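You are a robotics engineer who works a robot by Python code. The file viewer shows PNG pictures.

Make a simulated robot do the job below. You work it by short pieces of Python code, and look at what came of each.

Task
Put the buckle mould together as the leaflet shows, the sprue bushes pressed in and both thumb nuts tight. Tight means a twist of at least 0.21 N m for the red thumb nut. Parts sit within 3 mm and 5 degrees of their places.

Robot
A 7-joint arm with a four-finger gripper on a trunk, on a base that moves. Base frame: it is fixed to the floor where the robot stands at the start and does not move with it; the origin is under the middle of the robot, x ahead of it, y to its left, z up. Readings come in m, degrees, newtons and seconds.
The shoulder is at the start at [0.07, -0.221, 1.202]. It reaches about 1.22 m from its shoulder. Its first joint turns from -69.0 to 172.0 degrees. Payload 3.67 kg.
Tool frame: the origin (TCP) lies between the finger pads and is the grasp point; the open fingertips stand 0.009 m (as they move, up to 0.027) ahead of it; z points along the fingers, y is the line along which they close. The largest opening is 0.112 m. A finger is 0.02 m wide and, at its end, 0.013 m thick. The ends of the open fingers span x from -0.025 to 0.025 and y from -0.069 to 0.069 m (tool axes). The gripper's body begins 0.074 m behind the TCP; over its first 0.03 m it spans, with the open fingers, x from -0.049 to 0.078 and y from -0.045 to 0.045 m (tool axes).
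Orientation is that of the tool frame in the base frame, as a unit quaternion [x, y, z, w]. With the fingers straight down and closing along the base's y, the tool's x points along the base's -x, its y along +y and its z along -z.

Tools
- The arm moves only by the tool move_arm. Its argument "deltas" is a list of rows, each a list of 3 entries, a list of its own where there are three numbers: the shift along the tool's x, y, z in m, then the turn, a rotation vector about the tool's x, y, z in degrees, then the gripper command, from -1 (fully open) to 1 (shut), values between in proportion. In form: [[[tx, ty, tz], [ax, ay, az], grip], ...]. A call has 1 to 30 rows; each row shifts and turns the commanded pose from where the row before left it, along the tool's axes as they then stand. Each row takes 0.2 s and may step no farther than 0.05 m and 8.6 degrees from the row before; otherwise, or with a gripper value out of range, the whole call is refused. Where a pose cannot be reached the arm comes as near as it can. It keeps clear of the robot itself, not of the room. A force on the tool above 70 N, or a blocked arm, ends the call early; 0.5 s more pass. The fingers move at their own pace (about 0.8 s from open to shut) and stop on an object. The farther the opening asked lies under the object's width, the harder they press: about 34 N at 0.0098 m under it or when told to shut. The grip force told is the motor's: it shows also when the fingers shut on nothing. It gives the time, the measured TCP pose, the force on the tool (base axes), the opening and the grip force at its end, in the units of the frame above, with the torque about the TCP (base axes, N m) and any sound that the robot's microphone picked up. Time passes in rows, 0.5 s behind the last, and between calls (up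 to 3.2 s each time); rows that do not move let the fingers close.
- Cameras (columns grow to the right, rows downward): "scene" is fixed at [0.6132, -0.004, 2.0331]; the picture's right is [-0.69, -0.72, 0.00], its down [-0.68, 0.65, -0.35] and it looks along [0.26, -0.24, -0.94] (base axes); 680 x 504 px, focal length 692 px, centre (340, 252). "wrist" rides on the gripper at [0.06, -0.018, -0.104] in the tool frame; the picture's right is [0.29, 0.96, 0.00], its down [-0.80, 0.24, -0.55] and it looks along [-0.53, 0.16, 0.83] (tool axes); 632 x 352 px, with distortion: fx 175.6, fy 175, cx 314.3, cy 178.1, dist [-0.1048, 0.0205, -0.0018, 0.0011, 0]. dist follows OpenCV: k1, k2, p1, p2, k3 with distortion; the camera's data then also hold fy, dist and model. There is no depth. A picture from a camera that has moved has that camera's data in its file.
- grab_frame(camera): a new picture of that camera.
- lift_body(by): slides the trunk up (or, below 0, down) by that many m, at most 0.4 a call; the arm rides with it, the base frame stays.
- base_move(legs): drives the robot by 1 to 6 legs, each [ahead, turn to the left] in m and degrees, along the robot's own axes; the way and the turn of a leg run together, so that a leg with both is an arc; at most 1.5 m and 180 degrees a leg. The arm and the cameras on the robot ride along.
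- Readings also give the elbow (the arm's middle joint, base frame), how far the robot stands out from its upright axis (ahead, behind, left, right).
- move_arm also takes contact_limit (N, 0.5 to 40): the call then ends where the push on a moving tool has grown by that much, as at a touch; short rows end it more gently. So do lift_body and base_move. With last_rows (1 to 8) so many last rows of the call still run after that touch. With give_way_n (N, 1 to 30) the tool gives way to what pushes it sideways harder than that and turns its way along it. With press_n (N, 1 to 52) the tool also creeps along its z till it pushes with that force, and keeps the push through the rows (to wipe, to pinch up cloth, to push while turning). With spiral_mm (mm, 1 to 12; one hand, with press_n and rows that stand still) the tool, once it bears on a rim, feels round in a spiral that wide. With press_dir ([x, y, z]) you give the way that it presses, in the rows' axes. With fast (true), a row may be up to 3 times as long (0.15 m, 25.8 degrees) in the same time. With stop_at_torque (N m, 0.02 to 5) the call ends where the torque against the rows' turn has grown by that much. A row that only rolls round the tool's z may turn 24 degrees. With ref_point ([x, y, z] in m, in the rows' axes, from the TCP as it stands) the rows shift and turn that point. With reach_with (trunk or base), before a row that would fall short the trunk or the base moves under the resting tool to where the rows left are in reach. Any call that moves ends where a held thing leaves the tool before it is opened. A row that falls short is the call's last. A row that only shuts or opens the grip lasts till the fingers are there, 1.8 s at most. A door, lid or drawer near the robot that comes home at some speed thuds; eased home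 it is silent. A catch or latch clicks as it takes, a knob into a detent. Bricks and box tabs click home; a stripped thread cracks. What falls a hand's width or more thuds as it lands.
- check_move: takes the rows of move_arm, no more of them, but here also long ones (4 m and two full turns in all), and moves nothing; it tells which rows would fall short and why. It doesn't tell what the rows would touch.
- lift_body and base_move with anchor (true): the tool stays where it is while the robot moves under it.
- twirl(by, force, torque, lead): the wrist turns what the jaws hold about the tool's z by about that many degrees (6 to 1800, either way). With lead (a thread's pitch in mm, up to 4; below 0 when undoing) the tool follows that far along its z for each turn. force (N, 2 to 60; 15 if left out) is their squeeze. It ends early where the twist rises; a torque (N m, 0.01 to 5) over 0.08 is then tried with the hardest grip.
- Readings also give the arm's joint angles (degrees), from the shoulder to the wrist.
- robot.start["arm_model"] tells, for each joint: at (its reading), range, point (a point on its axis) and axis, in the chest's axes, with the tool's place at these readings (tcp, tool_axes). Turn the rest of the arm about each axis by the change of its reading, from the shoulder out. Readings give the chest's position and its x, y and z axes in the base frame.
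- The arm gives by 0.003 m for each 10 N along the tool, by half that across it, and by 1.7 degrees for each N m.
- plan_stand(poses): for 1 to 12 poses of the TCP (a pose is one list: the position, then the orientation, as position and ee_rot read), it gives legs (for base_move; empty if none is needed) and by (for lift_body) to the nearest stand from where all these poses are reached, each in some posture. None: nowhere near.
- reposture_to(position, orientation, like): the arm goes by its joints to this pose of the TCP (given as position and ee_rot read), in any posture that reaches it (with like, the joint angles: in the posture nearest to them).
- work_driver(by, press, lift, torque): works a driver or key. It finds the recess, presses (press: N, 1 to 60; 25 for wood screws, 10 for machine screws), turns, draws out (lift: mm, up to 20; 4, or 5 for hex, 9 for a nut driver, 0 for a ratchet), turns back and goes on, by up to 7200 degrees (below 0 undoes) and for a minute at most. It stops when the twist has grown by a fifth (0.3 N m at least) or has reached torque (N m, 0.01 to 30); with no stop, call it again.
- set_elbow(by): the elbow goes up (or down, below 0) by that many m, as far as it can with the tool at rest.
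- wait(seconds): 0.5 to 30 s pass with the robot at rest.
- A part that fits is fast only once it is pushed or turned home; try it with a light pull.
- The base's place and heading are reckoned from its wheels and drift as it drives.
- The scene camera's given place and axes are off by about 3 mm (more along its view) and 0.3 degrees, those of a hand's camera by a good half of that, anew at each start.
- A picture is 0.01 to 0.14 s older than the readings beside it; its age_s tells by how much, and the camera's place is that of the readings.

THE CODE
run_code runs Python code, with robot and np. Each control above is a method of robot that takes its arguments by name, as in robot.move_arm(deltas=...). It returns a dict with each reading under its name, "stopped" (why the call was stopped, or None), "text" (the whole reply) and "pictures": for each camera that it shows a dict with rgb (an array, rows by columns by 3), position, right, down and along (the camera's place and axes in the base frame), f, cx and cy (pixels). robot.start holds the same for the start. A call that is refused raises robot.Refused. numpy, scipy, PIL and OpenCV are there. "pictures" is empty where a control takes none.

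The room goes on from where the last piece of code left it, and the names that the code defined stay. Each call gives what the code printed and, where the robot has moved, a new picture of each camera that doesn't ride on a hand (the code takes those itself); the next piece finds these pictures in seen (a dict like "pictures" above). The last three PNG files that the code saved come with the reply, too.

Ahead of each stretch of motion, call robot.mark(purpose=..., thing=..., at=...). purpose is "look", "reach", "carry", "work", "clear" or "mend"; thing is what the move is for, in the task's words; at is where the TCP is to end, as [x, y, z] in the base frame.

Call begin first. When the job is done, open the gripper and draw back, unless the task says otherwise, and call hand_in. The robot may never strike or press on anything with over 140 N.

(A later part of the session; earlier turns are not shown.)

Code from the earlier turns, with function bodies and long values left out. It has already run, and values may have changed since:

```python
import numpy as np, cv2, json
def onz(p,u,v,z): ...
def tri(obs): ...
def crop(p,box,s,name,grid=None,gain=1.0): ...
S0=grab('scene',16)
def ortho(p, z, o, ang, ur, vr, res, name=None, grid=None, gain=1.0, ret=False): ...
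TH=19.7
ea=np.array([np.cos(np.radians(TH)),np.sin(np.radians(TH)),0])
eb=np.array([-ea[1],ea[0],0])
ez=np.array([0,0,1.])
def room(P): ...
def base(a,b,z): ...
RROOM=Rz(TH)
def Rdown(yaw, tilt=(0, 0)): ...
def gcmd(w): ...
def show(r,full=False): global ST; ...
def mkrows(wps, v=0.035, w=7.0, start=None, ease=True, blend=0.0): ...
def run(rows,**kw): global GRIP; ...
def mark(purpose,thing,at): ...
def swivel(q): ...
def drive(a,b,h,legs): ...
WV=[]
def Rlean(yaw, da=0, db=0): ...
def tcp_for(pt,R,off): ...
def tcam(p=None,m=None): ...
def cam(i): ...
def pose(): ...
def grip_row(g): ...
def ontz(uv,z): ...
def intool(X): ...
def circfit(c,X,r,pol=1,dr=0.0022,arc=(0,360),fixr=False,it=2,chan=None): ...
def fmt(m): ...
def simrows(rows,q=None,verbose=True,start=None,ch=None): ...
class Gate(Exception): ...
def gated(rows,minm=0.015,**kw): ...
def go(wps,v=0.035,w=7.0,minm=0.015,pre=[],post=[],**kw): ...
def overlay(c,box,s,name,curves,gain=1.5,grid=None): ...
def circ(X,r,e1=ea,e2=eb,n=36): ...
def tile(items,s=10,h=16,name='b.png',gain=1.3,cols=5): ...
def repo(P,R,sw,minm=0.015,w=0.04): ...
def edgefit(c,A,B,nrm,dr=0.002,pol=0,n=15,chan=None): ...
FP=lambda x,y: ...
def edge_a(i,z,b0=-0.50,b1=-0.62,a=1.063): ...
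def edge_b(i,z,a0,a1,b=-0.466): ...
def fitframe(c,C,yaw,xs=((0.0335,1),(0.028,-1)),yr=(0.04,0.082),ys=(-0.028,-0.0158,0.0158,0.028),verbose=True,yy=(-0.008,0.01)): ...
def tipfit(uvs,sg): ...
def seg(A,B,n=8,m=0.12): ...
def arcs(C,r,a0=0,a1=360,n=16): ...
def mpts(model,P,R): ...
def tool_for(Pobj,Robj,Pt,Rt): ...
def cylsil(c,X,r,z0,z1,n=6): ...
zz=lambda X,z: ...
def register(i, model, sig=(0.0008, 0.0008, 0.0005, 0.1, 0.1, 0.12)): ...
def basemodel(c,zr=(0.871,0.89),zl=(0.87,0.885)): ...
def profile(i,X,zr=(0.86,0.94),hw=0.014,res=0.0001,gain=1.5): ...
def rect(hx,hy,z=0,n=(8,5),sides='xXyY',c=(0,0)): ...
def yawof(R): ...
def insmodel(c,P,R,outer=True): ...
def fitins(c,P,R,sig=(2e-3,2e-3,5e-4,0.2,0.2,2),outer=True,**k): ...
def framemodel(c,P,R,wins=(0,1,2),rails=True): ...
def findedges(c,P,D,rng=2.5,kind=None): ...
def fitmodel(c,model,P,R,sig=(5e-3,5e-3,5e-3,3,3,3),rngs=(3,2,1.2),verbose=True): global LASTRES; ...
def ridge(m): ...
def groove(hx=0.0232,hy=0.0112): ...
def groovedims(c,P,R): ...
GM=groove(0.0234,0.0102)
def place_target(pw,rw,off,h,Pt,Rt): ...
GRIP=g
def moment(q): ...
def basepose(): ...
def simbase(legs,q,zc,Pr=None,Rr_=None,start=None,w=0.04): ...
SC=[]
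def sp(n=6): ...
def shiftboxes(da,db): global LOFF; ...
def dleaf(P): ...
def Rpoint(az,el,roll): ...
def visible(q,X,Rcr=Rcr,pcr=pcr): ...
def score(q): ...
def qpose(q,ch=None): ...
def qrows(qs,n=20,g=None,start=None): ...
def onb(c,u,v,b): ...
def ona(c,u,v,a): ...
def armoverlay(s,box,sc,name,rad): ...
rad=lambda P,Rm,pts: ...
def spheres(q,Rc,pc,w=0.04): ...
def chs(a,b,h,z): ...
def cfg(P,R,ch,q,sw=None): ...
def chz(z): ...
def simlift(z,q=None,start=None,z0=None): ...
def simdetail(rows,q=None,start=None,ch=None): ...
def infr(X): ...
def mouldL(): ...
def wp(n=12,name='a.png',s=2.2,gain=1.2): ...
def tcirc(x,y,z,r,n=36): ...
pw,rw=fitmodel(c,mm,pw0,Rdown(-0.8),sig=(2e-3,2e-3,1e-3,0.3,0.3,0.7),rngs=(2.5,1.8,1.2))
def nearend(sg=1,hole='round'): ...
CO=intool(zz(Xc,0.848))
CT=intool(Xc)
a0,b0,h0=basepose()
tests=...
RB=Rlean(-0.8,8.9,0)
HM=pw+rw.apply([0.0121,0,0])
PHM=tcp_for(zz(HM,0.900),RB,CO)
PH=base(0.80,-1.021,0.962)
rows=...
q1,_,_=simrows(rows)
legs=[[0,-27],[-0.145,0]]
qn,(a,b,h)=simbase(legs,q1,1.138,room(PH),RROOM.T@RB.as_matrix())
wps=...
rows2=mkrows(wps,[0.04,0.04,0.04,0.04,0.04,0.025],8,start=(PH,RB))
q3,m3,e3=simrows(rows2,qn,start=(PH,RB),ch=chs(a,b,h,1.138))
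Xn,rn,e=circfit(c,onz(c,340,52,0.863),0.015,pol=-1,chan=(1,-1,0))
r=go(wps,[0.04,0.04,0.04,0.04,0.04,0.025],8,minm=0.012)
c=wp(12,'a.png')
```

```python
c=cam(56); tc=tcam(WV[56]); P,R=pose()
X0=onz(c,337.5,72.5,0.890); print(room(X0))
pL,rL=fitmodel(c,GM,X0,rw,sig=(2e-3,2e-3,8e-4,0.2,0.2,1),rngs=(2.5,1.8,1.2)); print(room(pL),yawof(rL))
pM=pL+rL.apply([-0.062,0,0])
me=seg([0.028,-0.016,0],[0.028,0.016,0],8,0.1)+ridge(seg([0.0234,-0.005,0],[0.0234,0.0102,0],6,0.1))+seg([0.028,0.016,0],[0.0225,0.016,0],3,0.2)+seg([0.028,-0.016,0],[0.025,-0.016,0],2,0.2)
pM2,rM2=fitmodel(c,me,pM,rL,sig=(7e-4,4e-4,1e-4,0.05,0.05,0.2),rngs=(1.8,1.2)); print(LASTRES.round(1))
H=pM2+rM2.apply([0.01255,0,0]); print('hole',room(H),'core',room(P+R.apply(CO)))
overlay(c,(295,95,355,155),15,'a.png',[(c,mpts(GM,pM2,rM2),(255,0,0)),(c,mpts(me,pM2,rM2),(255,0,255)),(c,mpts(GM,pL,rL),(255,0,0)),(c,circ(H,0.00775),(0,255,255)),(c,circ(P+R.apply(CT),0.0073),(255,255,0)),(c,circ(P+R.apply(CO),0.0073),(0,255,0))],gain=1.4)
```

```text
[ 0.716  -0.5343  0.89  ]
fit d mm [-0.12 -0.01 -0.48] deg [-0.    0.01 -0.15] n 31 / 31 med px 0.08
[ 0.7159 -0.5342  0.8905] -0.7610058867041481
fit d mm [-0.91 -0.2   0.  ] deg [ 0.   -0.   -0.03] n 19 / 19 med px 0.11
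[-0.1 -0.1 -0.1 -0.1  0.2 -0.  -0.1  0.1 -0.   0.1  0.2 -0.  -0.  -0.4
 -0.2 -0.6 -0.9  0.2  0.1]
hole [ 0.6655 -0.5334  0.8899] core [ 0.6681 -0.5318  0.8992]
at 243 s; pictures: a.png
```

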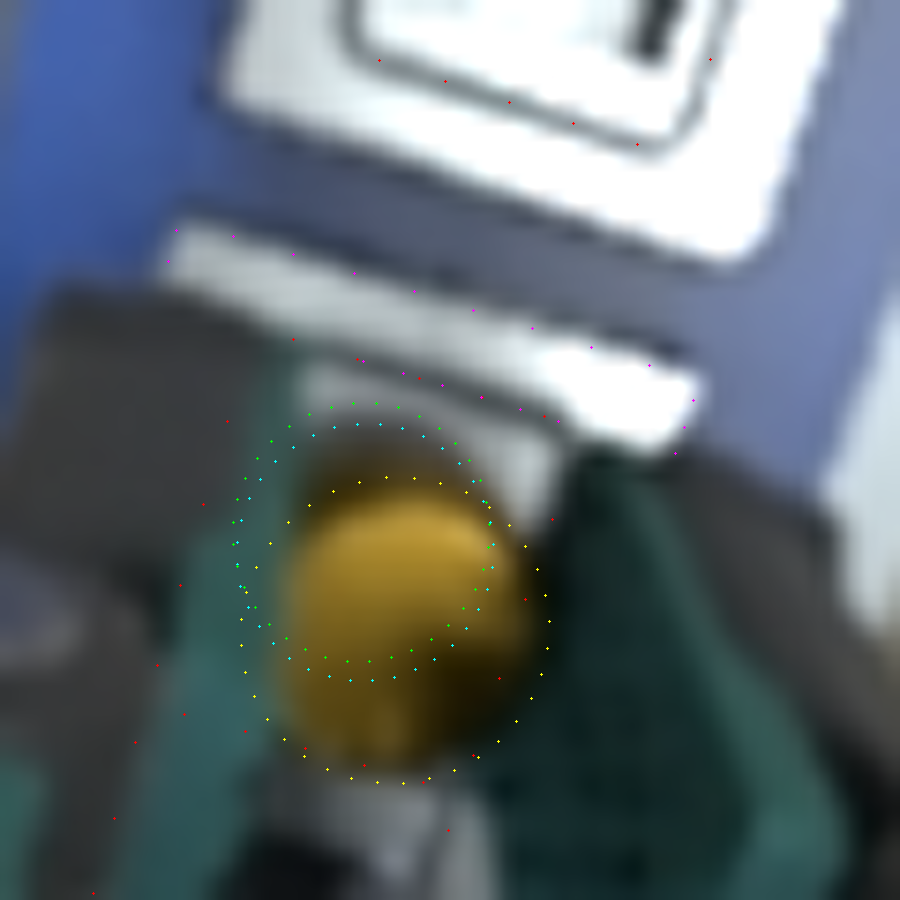

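```python
Rn=Rlean(-0.6,8.9,0); Pp=tcp_for(zz(H,0.8935),Rn,CO+[0,0.0001,0]); print(room(Pp-P)*1e3)
Pe=zz(Pp,0.9208)
mark('carry','second brass round core',Pe)
rows=mkrows([(Pp,Rn,None)],0.004,ease=False)+[grip_row(GRIP)]+mkrows([(Pe,Rn,None)],0.0022,start=(Pp,Rn),ease=False)
r=gated(rows,contact_limit=8)
c=wp(10,None); crop(c,(270,85,370,185),9,'a.png',10,1.3)
```

```text
[-2.6562 -1.5461 -5.766 ]
sim 10 rows q [153.   5.   5. 137.   5. -13. 113.] sw 7 err 0.000 dq 1 |  | elbow [ 0.49 -0.4   1.59]
t 245.6 stop: None | room [ 0.6469 -0.5327  0.9227] yaw -0.8 z [ 0.153 -0.003 -0.988] F [ 2.2 -0.6  0.8] T [-0.02 -0.09 -0.03] w 0.0154 ff 19.1
   q [153.6, 5.0, 4.3, 136.7, 5.7, -13.0, 112.4] elbow [ 0.485 -0.398  1.589] chest z 1.1406
   > joints allow a turn about the tool's z of: [110.0, -360.0]
   > stops so far: 6, the hardest at 111 N
view 57
at 246 s; pictures: scene, a.png
```

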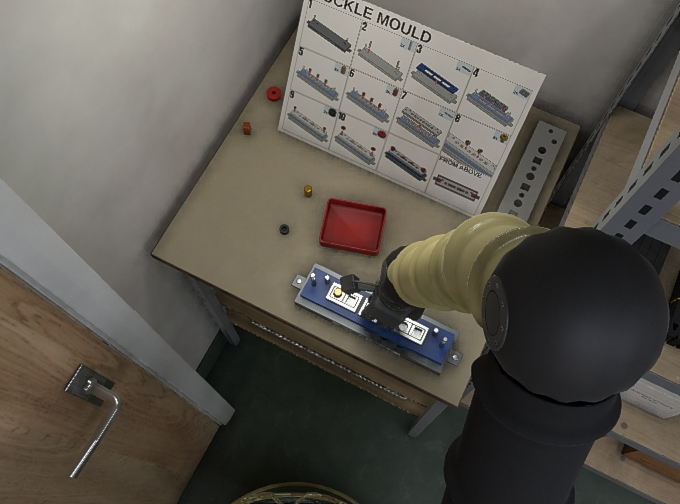

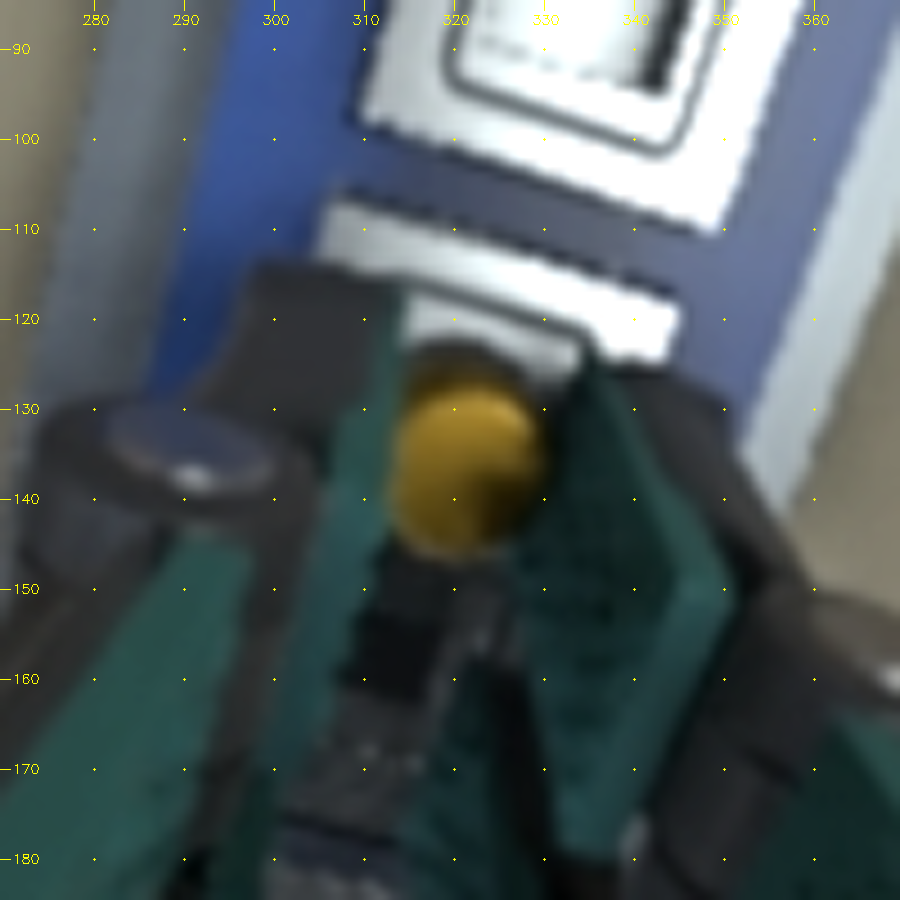

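```python
P,R=pose(); mark('clear','second brass round core',zz(P,0.96))
r=gated([grip_row(gcmd(0.032))]+mkrows([(zz(P,0.962)+0.004*ea,Rlean(-0.6,5,0),gcmd(0.032))],0.02)); c=wp(12,None)
crop(c,(270,20,400,200),5,'a.png',10,1.1)
pL,rL=fitmodel(c,GM,pL,rL,sig=(2e-3,2e-3,8e-4,0.2,0.2,1),rngs=(2.5,1.8,1.2)); pM2,rM2=fitmodel(c,GM,pL+rL.apply([-0.0629,0,0]),rL,sig=(1e-3,1e-3,3e-4,0.1,0.1,0.5),rngs=(1.8,1.2))
cur=[]
for p_,r_ in((pL,rL),(pM2,rM2)): cur+=[(c,circ(p_+r_.apply([0.01255,0,-0.012]),0.0072),(255,0,0))]
overlay(c,(295,40,375,150),8,'b.png',cur,gain=1.1)
s=sp(6); print(room(onz(S0,307.8,189.3,0.875)))
```

```text
sim 3 rows q [158.   0.   5. 135.   6. -21. 115.] sw 2 err 0.000 dq 4 |  | elbow [ 0.51 -0.35  1.61]
t 246.9 stop: None | room [ 0.6525 -0.5336  0.9602] yaw -0.8 z [ 0.09   0.002 -0.996] F [-0.3  0.   0.4] T [ 0.03  0.01 -0.01] w 0.0319 ff 0.0
   q [158.2, 1.0, 4.6, 135.2, 5.2, -20.7, 115.7] elbow [ 0.506 -0.351  1.607] chest z 1.1405
   > joints allow a turn about the tool's z of: [90.0, -360.0]
   > stops so far: 6, the hardest at 111 N
view 58
fit d mm [-0.73  0.75 -0.21] deg [-0.   -0.    0.08] n 31 / 31 med px 0.01
fit d mm [-0.15 -0.92 -0.09] deg [-0.   -0.01 -0.05] n 28 / 31 med px 0.14
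[ 0.8812 -0.6869  0.875 ]
at 247 s; pictures: scene, a.png, b.png
```

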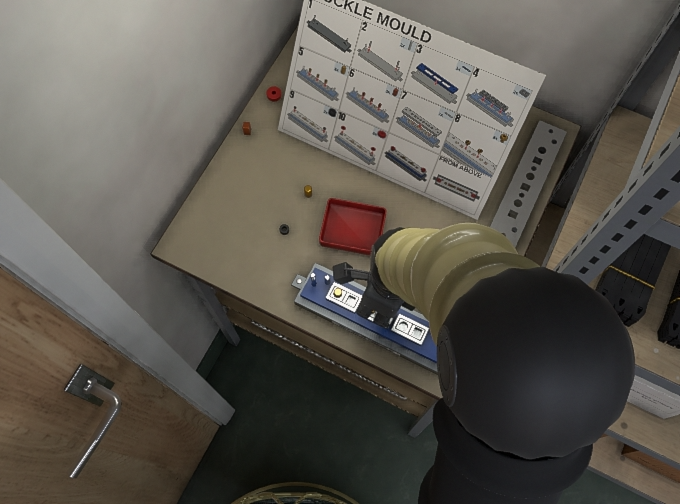

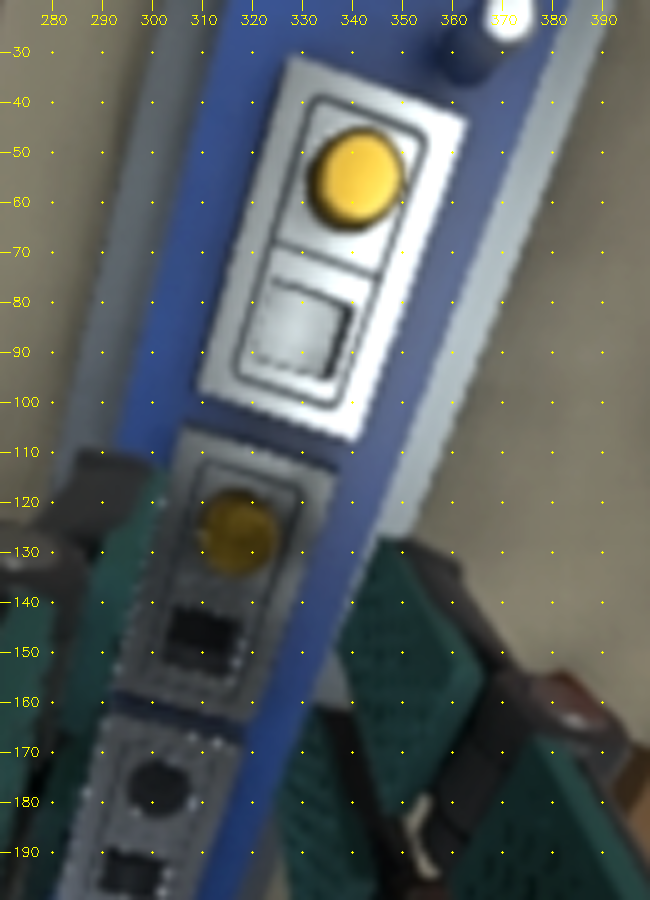

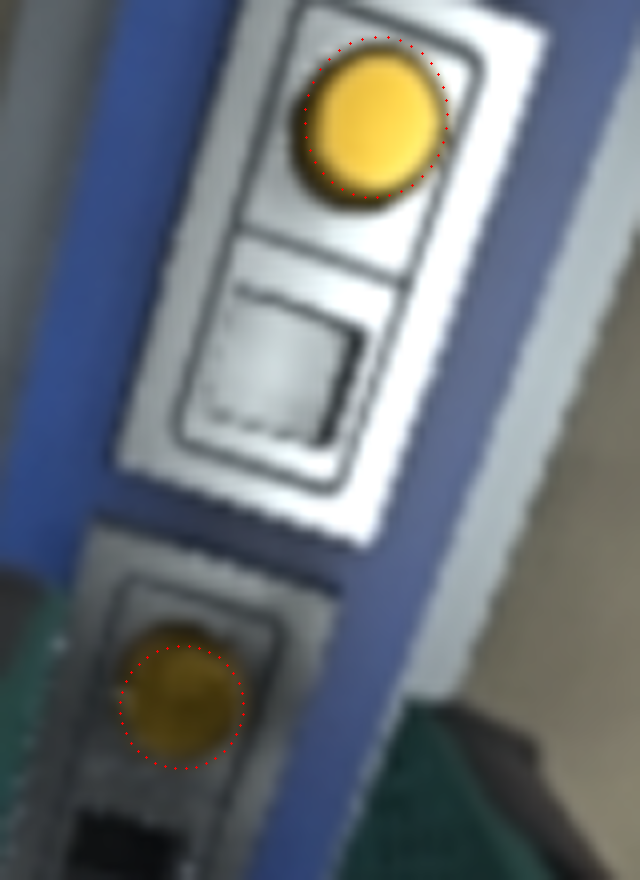

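```python
print(room(onz(cam(35),351.3,114.3,0.868)), room(onz(cam(38),424.5,190,0.862)))
R0=Rdown(-0.8); X=base(0.876,-0.694,0.875); PH=zz(tcp_for(X,R0,[0.015,0,0]),0.93)
mark('reach','third brass round core',zz(PH,0.893))
r=go([(base(0.72,-0.60,0.975),Rlean(-0.8,2,0),None),(base(0.83,-0.68,0.955),R0,None),(PH,R0,None)],0.04,6)
c=wp(12,'a.png')
```

```text
[ 0.8665 -0.6993  0.868 ] [ 0.8671 -0.6956  0.862 ]
sim 8 rows q [139. -13.   7.  98.   8. -40. 124.] sw -5 err 0.000 dq 6 |  | elbow [ 0.67 -0.42  1.5 ]
t 249.1 stop: None | room [ 0.8593 -0.6953  0.9306] yaw -0.7 z [-0.005 -0.003 -1.   ] F [-0.6  0.5 -0.1] T [ 0.01 -0.    0.  ] w 0.0319 ff 0.1
   q [138.9, -13.0, 6.3, 97.8, 8.1, -40.0, 123.8] elbow [ 0.676 -0.414  1.496] chest z 1.1399
   > joints allow a turn about the tool's z of: [10.0, -350.0]
   > stops so far: 6, the hardest at 111 N
view 59
at 249 s; pictures: scene, a.png
```

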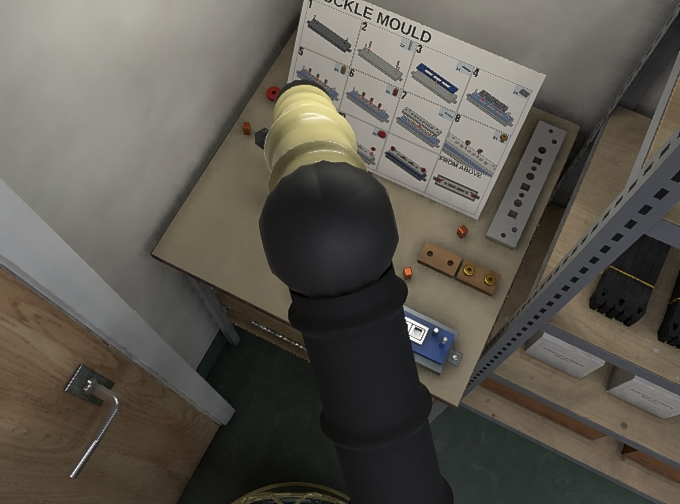

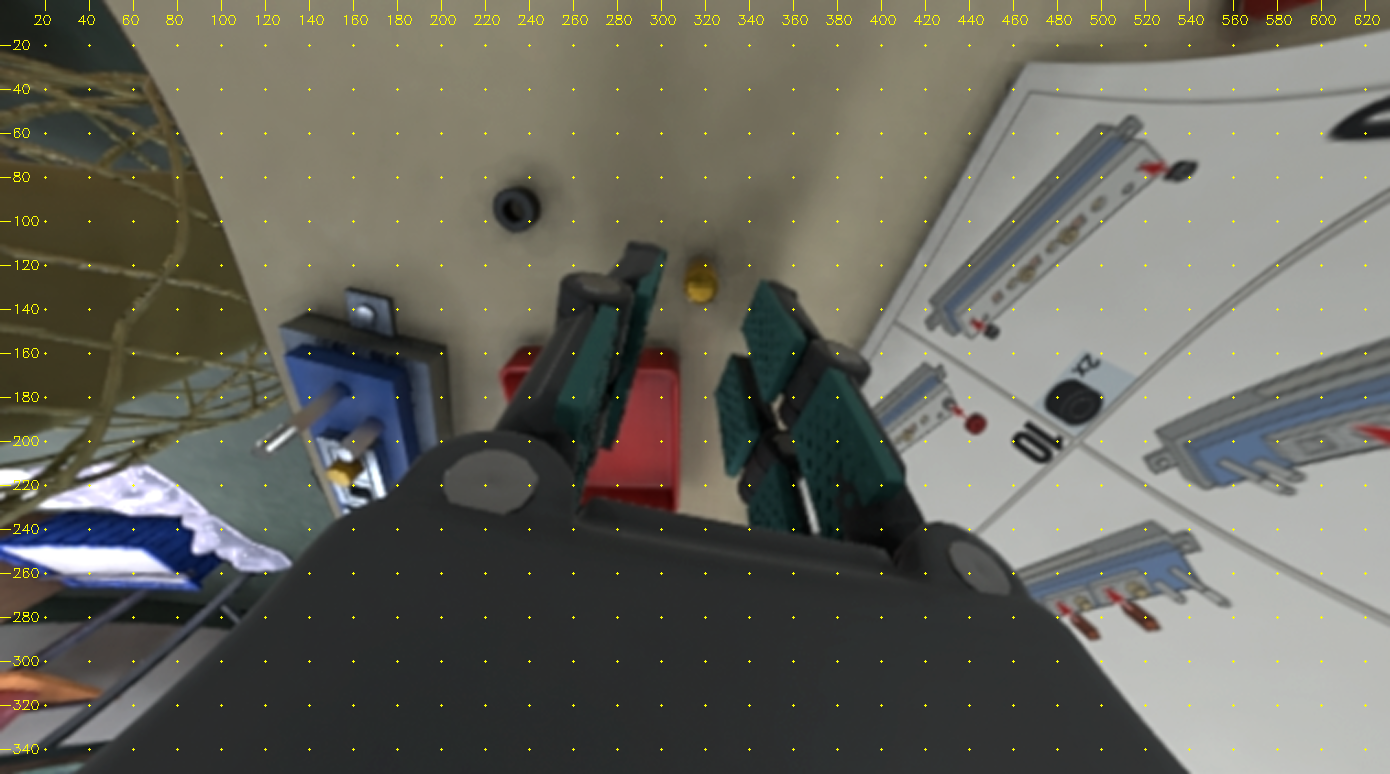

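```python
c=cam(59); X=onz(c,318,129.8,0.875); print(room(X)); print('tray',room(onz(c,307,159,0.868)),room(onz(c,232,157,0.868)))
overlay(c,(297,105,342,150),18,'a.png',[(c,circ(X,0.0073),(255,0,0)),(c,circ(zz(X,0.848),0.0073),(0,255,0))],gain=2)
SPF,r_,e=circfit(c,onz(c,233.5,94.7,0.858),0.0085,pol=1); print('spacer',room(SPF),r_,e)
```

```text
[ 0.8674 -0.6964  0.875 ]
tray [ 0.8318 -0.6951  0.868 ] [ 0.8127 -0.6175  0.868 ]
spacer [ 0.8732 -0.6122  0.858 ] 0.009080285200979057 9.355760574420151e-05
at 249 s; pictures: a.png
```

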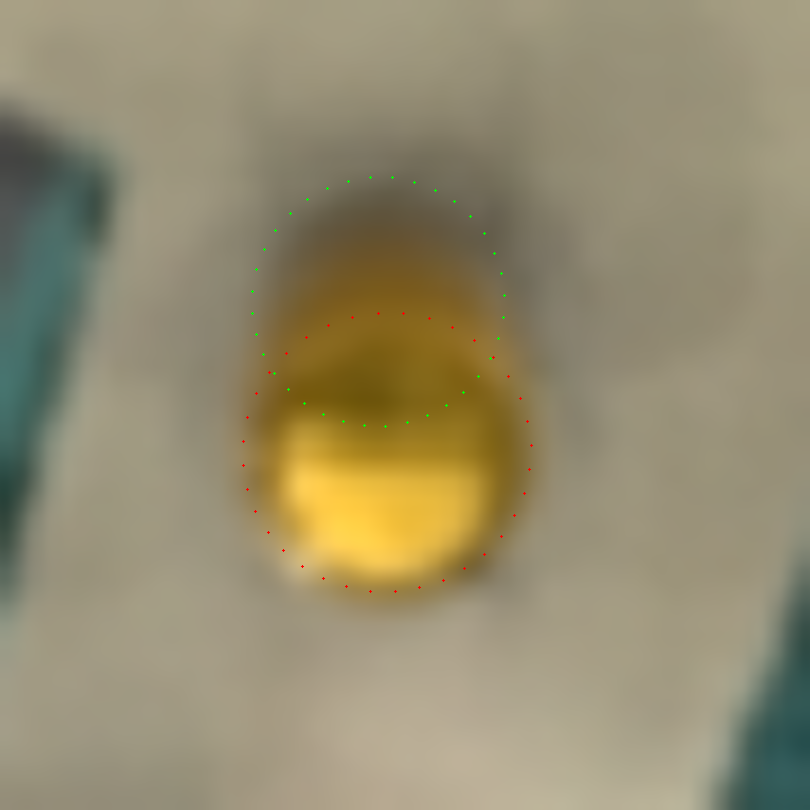

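```python
tile([(43,base(0.832,-0.695,0.868)),(45,base(0.832,-0.695,0.868)),(59,base(0.832,-0.695,0.868))],s=12,h=18,name='a.png',cols=3)
```

```text
at 249 s; pictures: a.png
```

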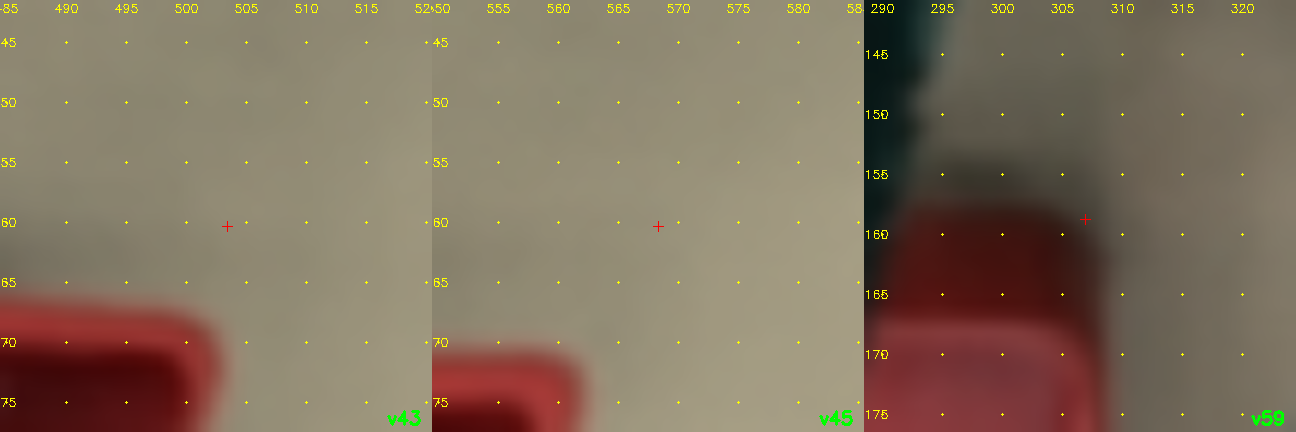

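```python
X_,e=tri([(cam(43),502,69),(cam(45),561.5,72),(cam(59),306.5,168.5)]); print(room(X_),e)
c=cam(59); print(room(onz(c,295,167.2,X_[2])),room(onz(c,240,165,X_[2])),room(onz(c,295,157.5,0.848)))
```

```text
[ 0.8243 -0.696   0.8719] [array([-0.4,  0.6]), array([1.4, 1.4]), array([-0.6, -1.5])]
[ 0.8209 -0.685   0.8719] [ 0.8076 -0.6277  0.8719] [ 0.8195 -0.6831  0.848 ]
at 249 s; pictures: none, as the robot has not moved
```

```python
XC=X-0.0005*ea; Pg=zz(tcp_for(XC,R0,[0.0138,0,0]),0.8925)
mark('reach','third brass round core',Pg)
r=go([(zz(Pg,0.912),R0,None),(Pg,R0,None)],0.012,5,contact_limit=8)
assert not r['stopped']
r=run([grip_row(gcmd(0.018)),grip_row(gcmd(0.009)),grip_row(gcmd(0.009))])
c=wp(12,None); P,R=pose()
overlay(c,(300,108,345,153),20,'a.png',[(c,circ(XC,0.0073),(255,0,0)),(c,circ(zz(XC,0.848),0.0073),(0,255,0))],gain=2,grid=5); print(intool(XC))
```

```text
sim 5 rows q [136. -13.   6.  99.   8. -36. 123.] sw -5 err 0.000 dq 1 |  | elbow [ 0.68 -0.43  1.48]
t 251.0 stop: None | room [ 0.8539 -0.6953  0.8939] yaw -0.8 z [ 0.004  0.001 -1.   ] F [-0.1  0.1 -0.6] T [-0.02 -0.03  0.02] w 0.0319 ff 0.1
   q [136.2, -12.2, 6.2, 98.7, 7.9, -36.4, 123.3] elbow [ 0.677 -0.435  1.48 ] chest z 1.1383
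   > joints allow a turn about the tool's z of: [20.0, -350.0]
   > stops so far: 6, the hardest at 111 N
t 252.8 stop: None | room [ 0.8544 -0.6953  0.8936] yaw -0.8 z [ 0.004  0.001 -1.   ] F [ 0.2 -0.5  2.5] T [ 0.01 -0.03 -0.02] w 0.0153 ff 20.4
   q [136.1, -12.2, 6.2, 98.6, 7.9, -36.5, 123.2] elbow [ 0.677 -0.435  1.48 ] chest z 1.1383
   > mean force: [-0.29, -0.34, 0.52]
   > joints allow a turn about the tool's z of: [20.0, -350.0]
   > stops so far: 6, the hardest at 111 N
view 60
[0.0126 0.0011 0.019 ]
at 253 s; pictures: scene, a.png
```

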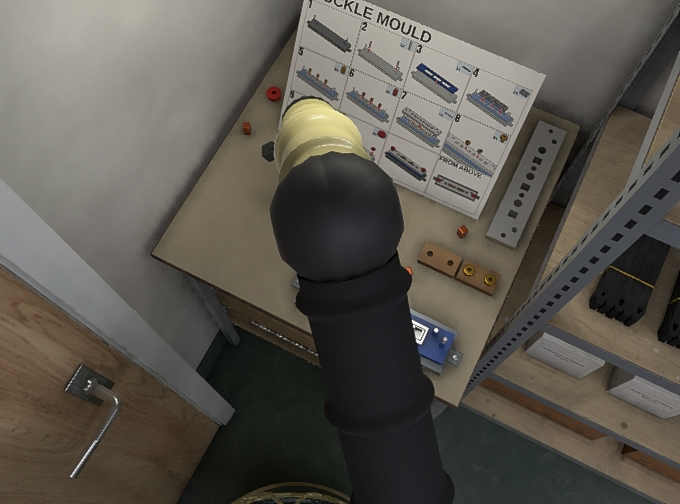

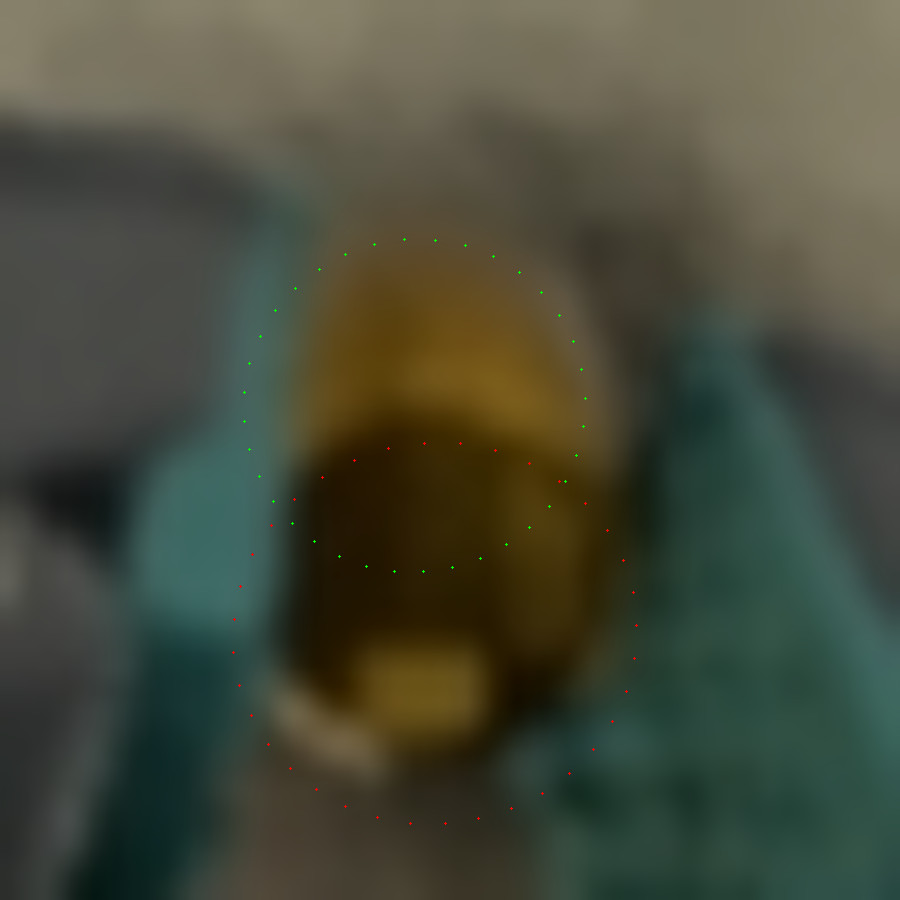

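```python
CO=np.array([0.0147,0.0001,0.045]); CT=np.array([0.0147,0.0001,0.018])
pR=pM2+rM2.apply([-0.0625,0.0003,0]); HR=pR+rM2.apply([0.01255,0,0]); PHR=zz(tcp_for(HR,R0,[CO[0],CO[1],0]),0.944)
mark('carry','third brass round core',zz(PHR,0.92)); P,R=pose()
r=go([(zz(P,0.945)-0.005*ea,R0,None),(base(0.79,-0.665,0.972),R0,None),(PHR+0.025*ez+0.02*ea-0.02*eb,R0,None),(PHR,R0,None)],[0.025,0.04,0.04,0.02],6)
c=wp(12,'a.png')
```

```text
sim 13 rows q [158.  -0.  -2. 138.   2. -20. 113.] sw -1 err 0.000 dq 5 |  | elbow [ 0.51 -0.35  1.61]
t 255.8 stop: None | room [ 0.5871 -0.5308  0.9421] yaw -0.8 z [-0.008  0.003 -1.   ] F [-0.3 -0.3 -0.7] T [0.02 0.   0.02] w 0.0153 ff 19.9
   q [157.5, -0.3, -1.5, 138.0, 1.7, -19.8, 113.9] elbow [ 0.513 -0.351  1.604] chest z 1.1387
   > joints allow a turn about the tool's z of: [90.0, -360.0]
   > stops so far: 6, the hardest at 111 N
view 61
at 256 s; pictures: scene, a.png
```

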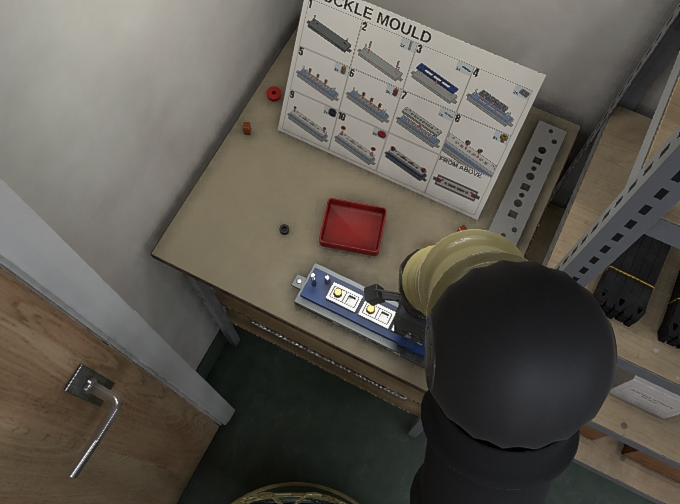

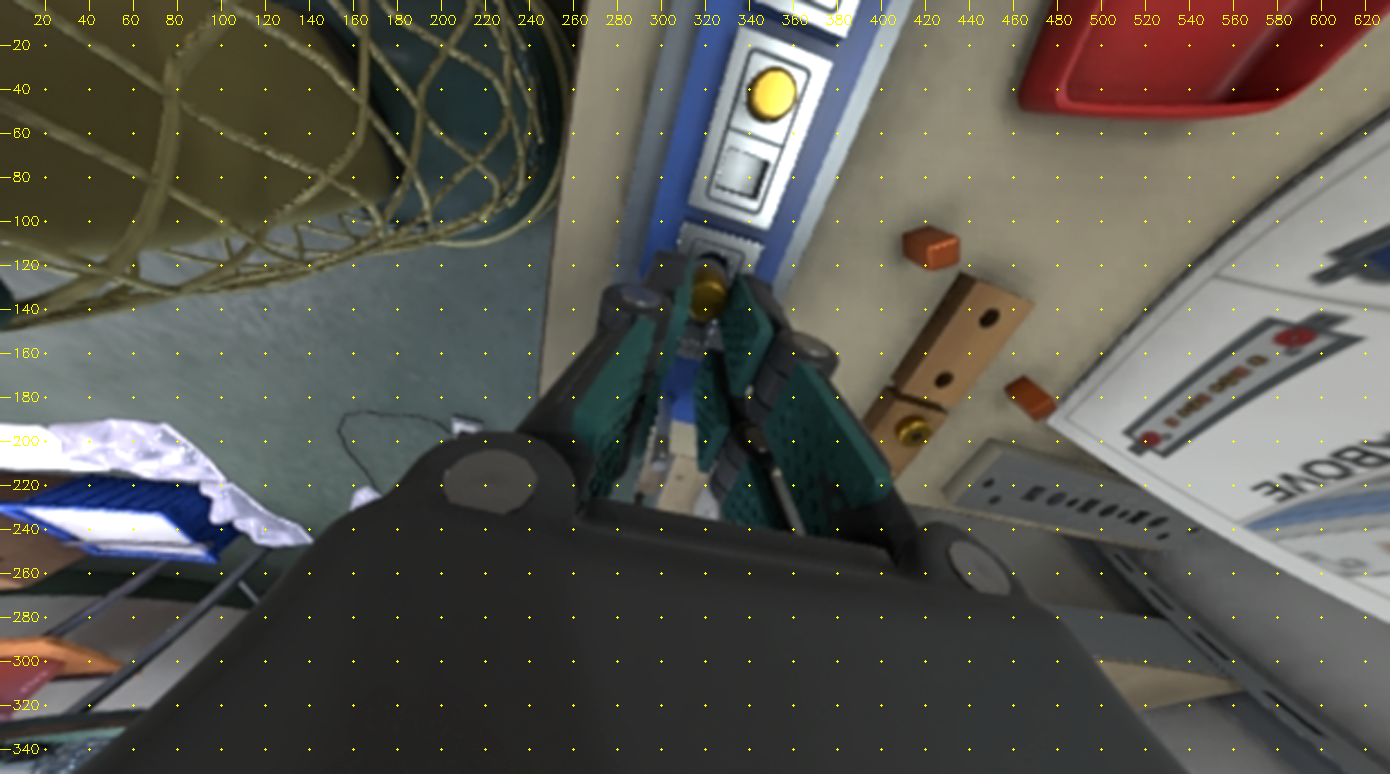

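```python
c=cam(61); P,R=pose()
pM3,rM3=fitmodel(c,GM,pM2,rM2,sig=(2e-3,2e-3,8e-4,0.2,0.2,1),rngs=(2.5,1.8,1.2)); print(room(pM3),yawof(rM3))
me=ridge(seg([0.0234,-0.0102,0],[0.0234,0.0102,0],7,0.15)+seg([0.0205,0.0102,0],[0.012,0.0102,0],4,0))+arcs([0.01255,0,0],0.00775,-25,55,7)
pR2,rR2=fitmodel(c,me,pM3+rM3.apply([-0.0625,0,0]),rM3,sig=(7e-4,5e-4,1e-4,0.05,0.05,0.2),rngs=(1.8,1.2)); print(LASTRES.round(1))
H=pR2+rR2.apply([0.01255,0,0]); print('hole',room(H),'core',room(P+R.apply(CO)))
overlay(c,(295,92,355,152),15,'a.png',[(c,mpts(GM,pR2,rR2),(255,0,0)),(c,mpts(rect(0.028,0.016),pR2,rR2),(255,0,255)),(c,mpts(GM,pM3,rM3),(255,0,0)),(c,circ(H,0.00775),(0,255,255)),(c,circ(P+R.apply(CT),0.0073),(255,255,0)),(c,circ(P+R.apply(CO),0.0073),(0,255,0))],gain=1.8)
```

```text
fit d mm [-0.03 -0.36 -0.05] deg [-0.   -0.    0.13] n 31 / 31 med px 0.01
[ 0.6521 -0.5328  0.8901] -0.9186209270040482
fit d mm [ 0.48  0.31 -0.  ] deg [-0.   -0.    0.02] n 18 / 18 med px 0.10
[-0.   0.1 -0.  -0.  -0.  -0.  -0.   0.1  0.1  0.1  0.5  0.2  0.4  0.1
 -0.1 -0.2  0.1 -0.2]
hole [ 0.6026 -0.5323  0.8896] core [ 0.6021 -0.5296  0.8973]
at 256 s; pictures: a.png
```

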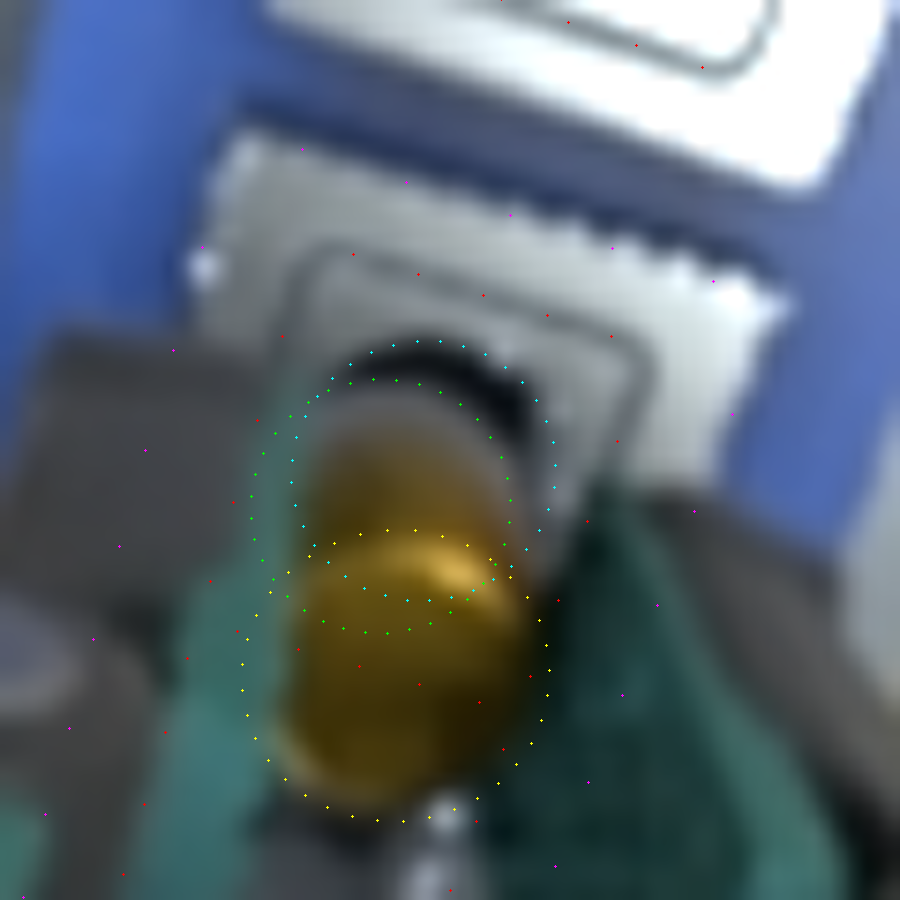

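```python
def insert(H,Rn,CO,zb0,zb1,lim=8,step=0.0025):
    P,R=pose(); Pp=tcp_for(zz(H,zb0),Rn,CO); Pe=tcp_for(zz(H,zb1),Rn,CO); print('shift',(room(Pp-P)*1e3).round(1))
    rows=mkrows([(Pp,Rn,None)],0.004,ease=False)+[grip_row(GRIP)]+mkrows([(Pe,Rn,None)],step,start=(Pp,Rn),ease=False)
    r=gated(rows,minm=0.005,contact_limit=lim); P,R=pose(); print('bottom at',room(P+R.apply(CO)).round(4)); return r
mark('carry','third brass round core',tcp_for(zz(H,0.875),R0,CO))
r=insert(H,R0,CO,0.8935,0.872)
c=wp(10,None); crop(c,(270,85,370,185),9,'a.png',10,1.5)
crop(cam(61),(395,90,495,200),9,'b.png',10,1.5)
```

```text
shift [ 0.2 -2.4 -3.9]
sim 12 rows q [154.   0.  -1. 138.   2. -16. 114.] sw -0 err 0.000 dq 1 |  | elbow [ 0.52 -0.38  1.59]
t 258.5 stop: None | room [ 0.5857 -0.5331  0.9196] yaw -0.8 z [ 0.011  0.002 -1.   ] F [4.2 1.7 4.3] T [ 0.07 -0.14  0.02] w 0.0153 ff 19.7
   q [154.3, 0.9, -1.7, 138.0, 1.9, -16.1, 112.9] elbow [ 0.517 -0.381  1.59 ] chest z 1.1388
   > joints allow a turn about the tool's z of: [100.0, -360.0]
   > stops so far: 6, the hardest at 111 N
bottom at [ 0.6008 -0.5333  0.8748]
view 62
at 259 s; pictures: scene, a.png, b.png
```

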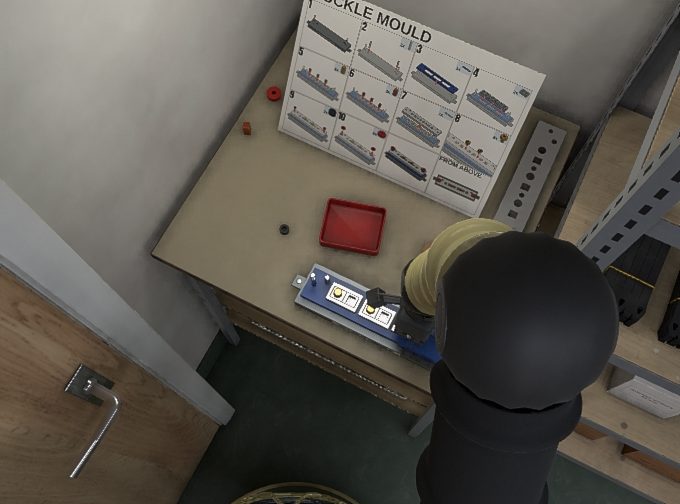

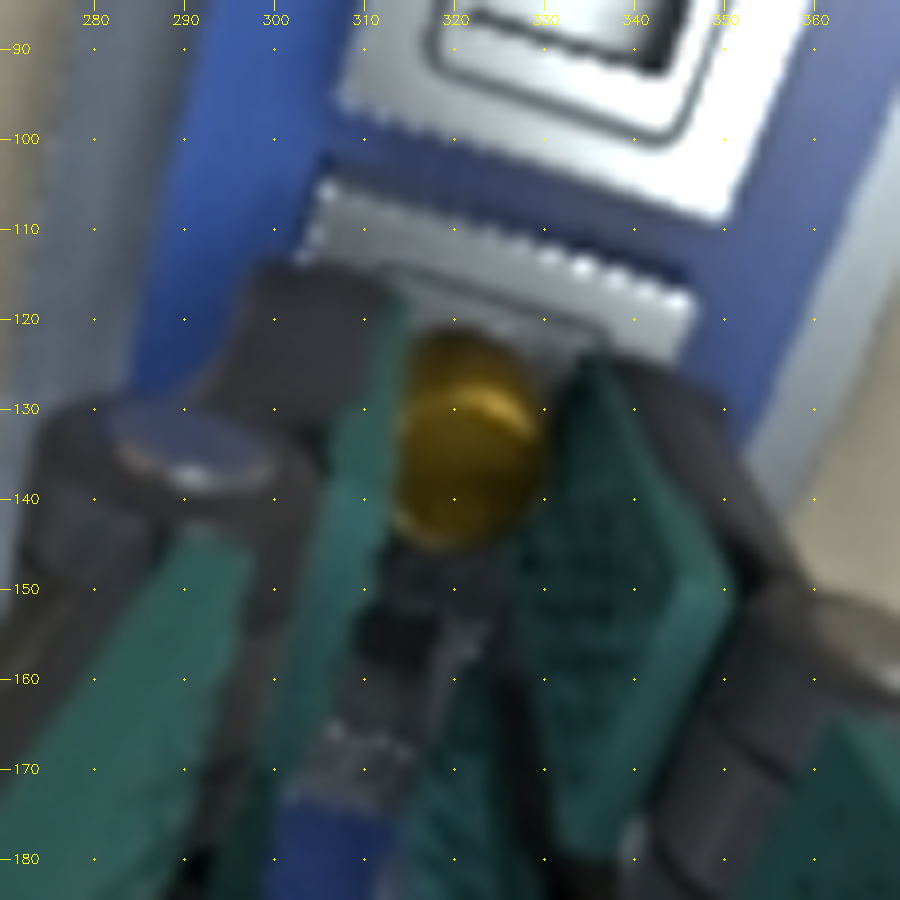

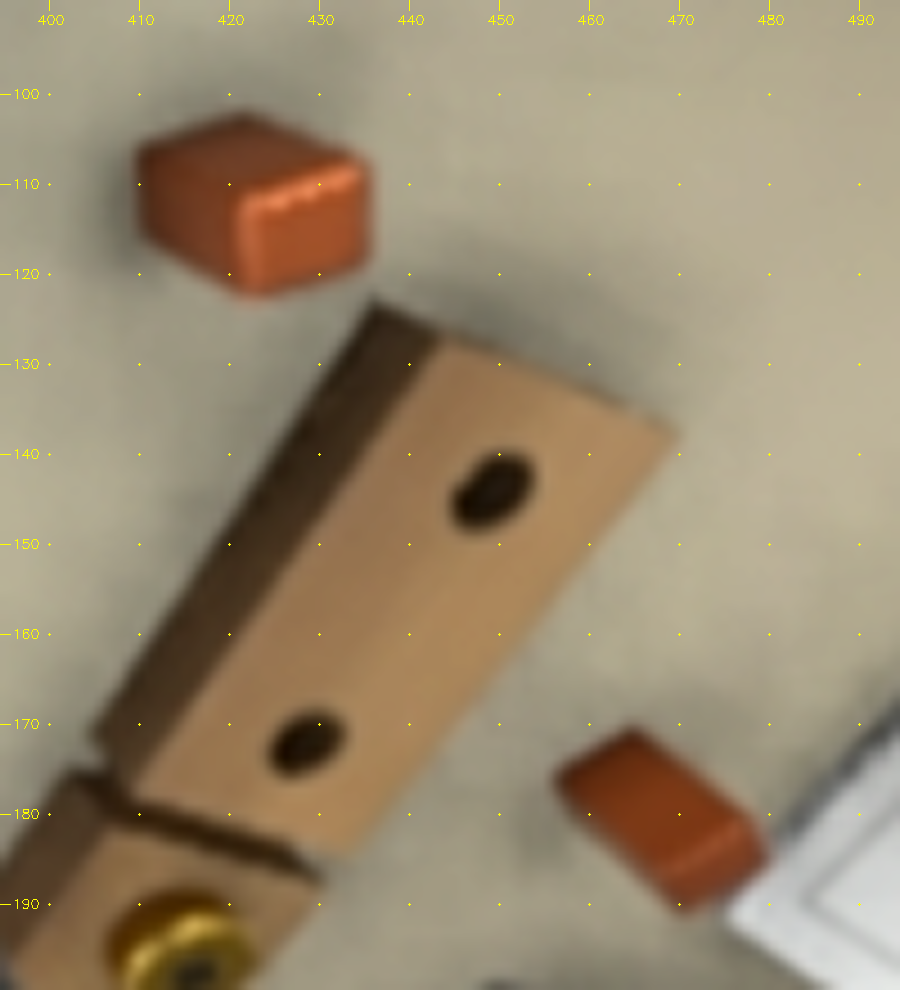

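```python
c=cam(61)
def sqfit(c,uvs,z):
    Q=np.array([room(onz(c,*uv,z)) for uv in uvs]); C=Q.mean(0); E=np.roll(Q,-1,0)-Q; ang=np.degrees(np.angle(np.sum(np.exp(4j*np.arctan2(E[:,1],E[:,0]))))/4); print(C.round(4),'yaw %.1f'%ang,'sides',(np.linalg.norm(E,axis=1)*1e3).round(1)); return base(*C),ang
C1,y1=sqfit(c,[(421.0,111.3),(435.7,106.8),(435.7,118.9),(422,122.9)],0.874)
C2,y2=sqfit(c,[(467.8,186.2),(477.3,180.0),(480.2,185),(471,191.2)],0.874)
print('foot1',room(onz(c,409.5,106,0.848)),room(onz(c,421,111.3,0.874)),'block',[room(onz(c,*uv,0.864)).round(4) for uv in[(443.5,127),(470.5,137.5),(432.5,185),(408,178)]],'leaflet foot',room(onz(c,475.5,191,0.85)))
s=SC[-1]; ortho(S0,0.874,base(0,0,0),TH,(1.0,1.07),(-0.79,-0.72),0.0001,'a.png',0.01,1.4)
ortho(cam(36),0.874,base(0,0,0),TH,(0.99,1.06),(-0.80,-0.73),0.0001,'b.png',0.01,1.4)
```

```text
[ 0.6365 -0.6309  0.874 ] yaw 36.1 sides [14.4 12.3 13.9 12.2]
[ 0.5797 -0.7474  0.874 ] yaw -24.9 sides [13.  12.  13.1 12.6]
foot1 [ 0.6369 -0.6221  0.848 ] [ 0.6372 -0.6213  0.874 ] block [array([ 0.6304, -0.6618,  0.864 ]), array([ 0.6306, -0.7019,  0.864 ]), array([ 0.5599, -0.6995,  0.864 ]), array([ 0.5603, -0.6599,  0.864 ])] leaflet foot [ 0.5629 -0.7913  0.85  ]
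at 259 s; pictures: a.png, b.png
```

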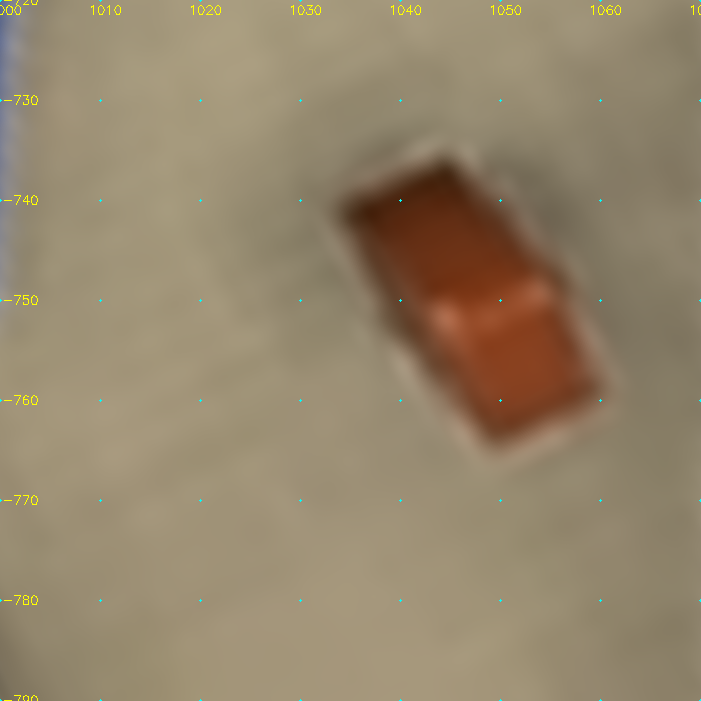

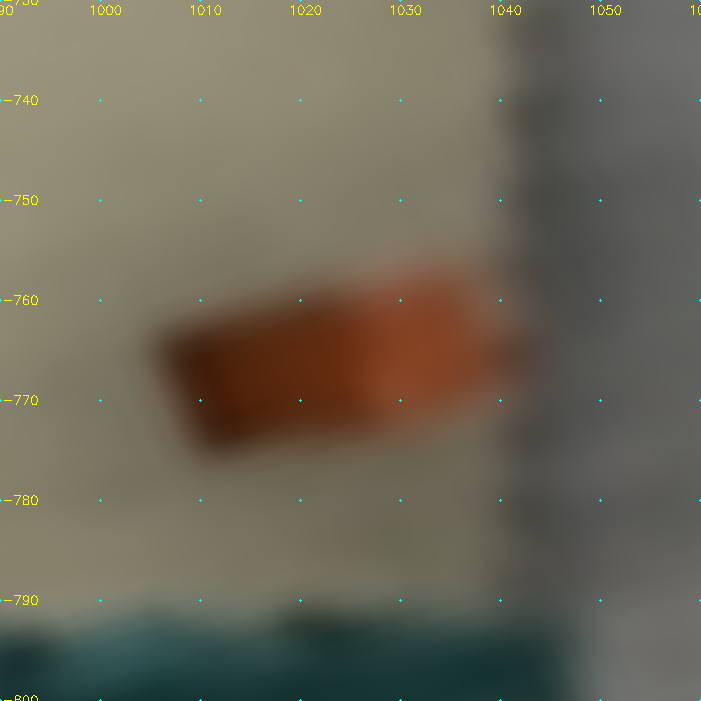

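```python
P,R=pose(); X0=0.007
R1=Rdown(y1); PH=zz(tcp_for(C1,R1,[X0,0,0]),0.927)
mark('clear','third brass round core',zz(P,0.95))
r=gated([grip_row(gcmd(0.028))]+mkrows([(zz(P,0.952),R0,gcmd(0.028))],0.02)); c=wp(8,'b.png')
mark('reach','copper square core',zz(PH,0.893))
r=go([(PH+0.025*ez+0.02*eb,Rdown(y1-8),None),(PH,R1,None)],0.03,8)
c=wp(12,None); overlay(c,(270,85,370,185),9,'a.png',[(c,mpts(rect(0.0068,0.0068,n=(5,5)),C1,R1),(0,255,0))],gain=1.5)
```

```text
sim 3 rows q [159.  -0.  -2. 138.   2. -21. 113.] sw -1 err 0.000 dq 2 |  | elbow [ 0.51 -0.34  1.61]
t 260.6 stop: None | room [ 0.5849 -0.5328  0.9502] yaw -0.7 z [-0.005 -0.003 -1.   ] F [-0.3 -0.2 -1.2] T [ 0.02 -0.02  0.01] w 0.0279 ff 0.0
   q [158.5, -0.5, -1.9, 137.9, 2.4, -20.4, 112.8] elbow [ 0.51  -0.344  1.61 ] chest z 1.1386
   > joints allow a turn about the tool's z of: [80.0, -360.0]
   > stops so far: 6, the hardest at 111 N
view 63
sim 6 rows q [149.   6.   2. 123. -15. -26.  91.] sw 6 err 0.000 dq 5 |  | elbow [ 0.49 -0.44  1.56]
t 262.4 stop: None | room [ 0.6298 -0.6379  0.9262] yaw 36.0 z [ 0.001 -0.004 -1.   ] F [-0.1  0.3 -0.7] T [-0.02 -0.02  0.  ] w 0.0279 ff 0.0
   q [149.0, 6.1, 1.7, 123.3, -14.3, -26.2, 91.1] elbow [ 0.491 -0.433  1.563] chest z 1.1386
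   > joints allow a turn about the tool's z of: [110.0, -310.0]
   > stops so far: 6, the hardest at 111 N
view 64
at 262 s; pictures: scene, b.png, a.png
```

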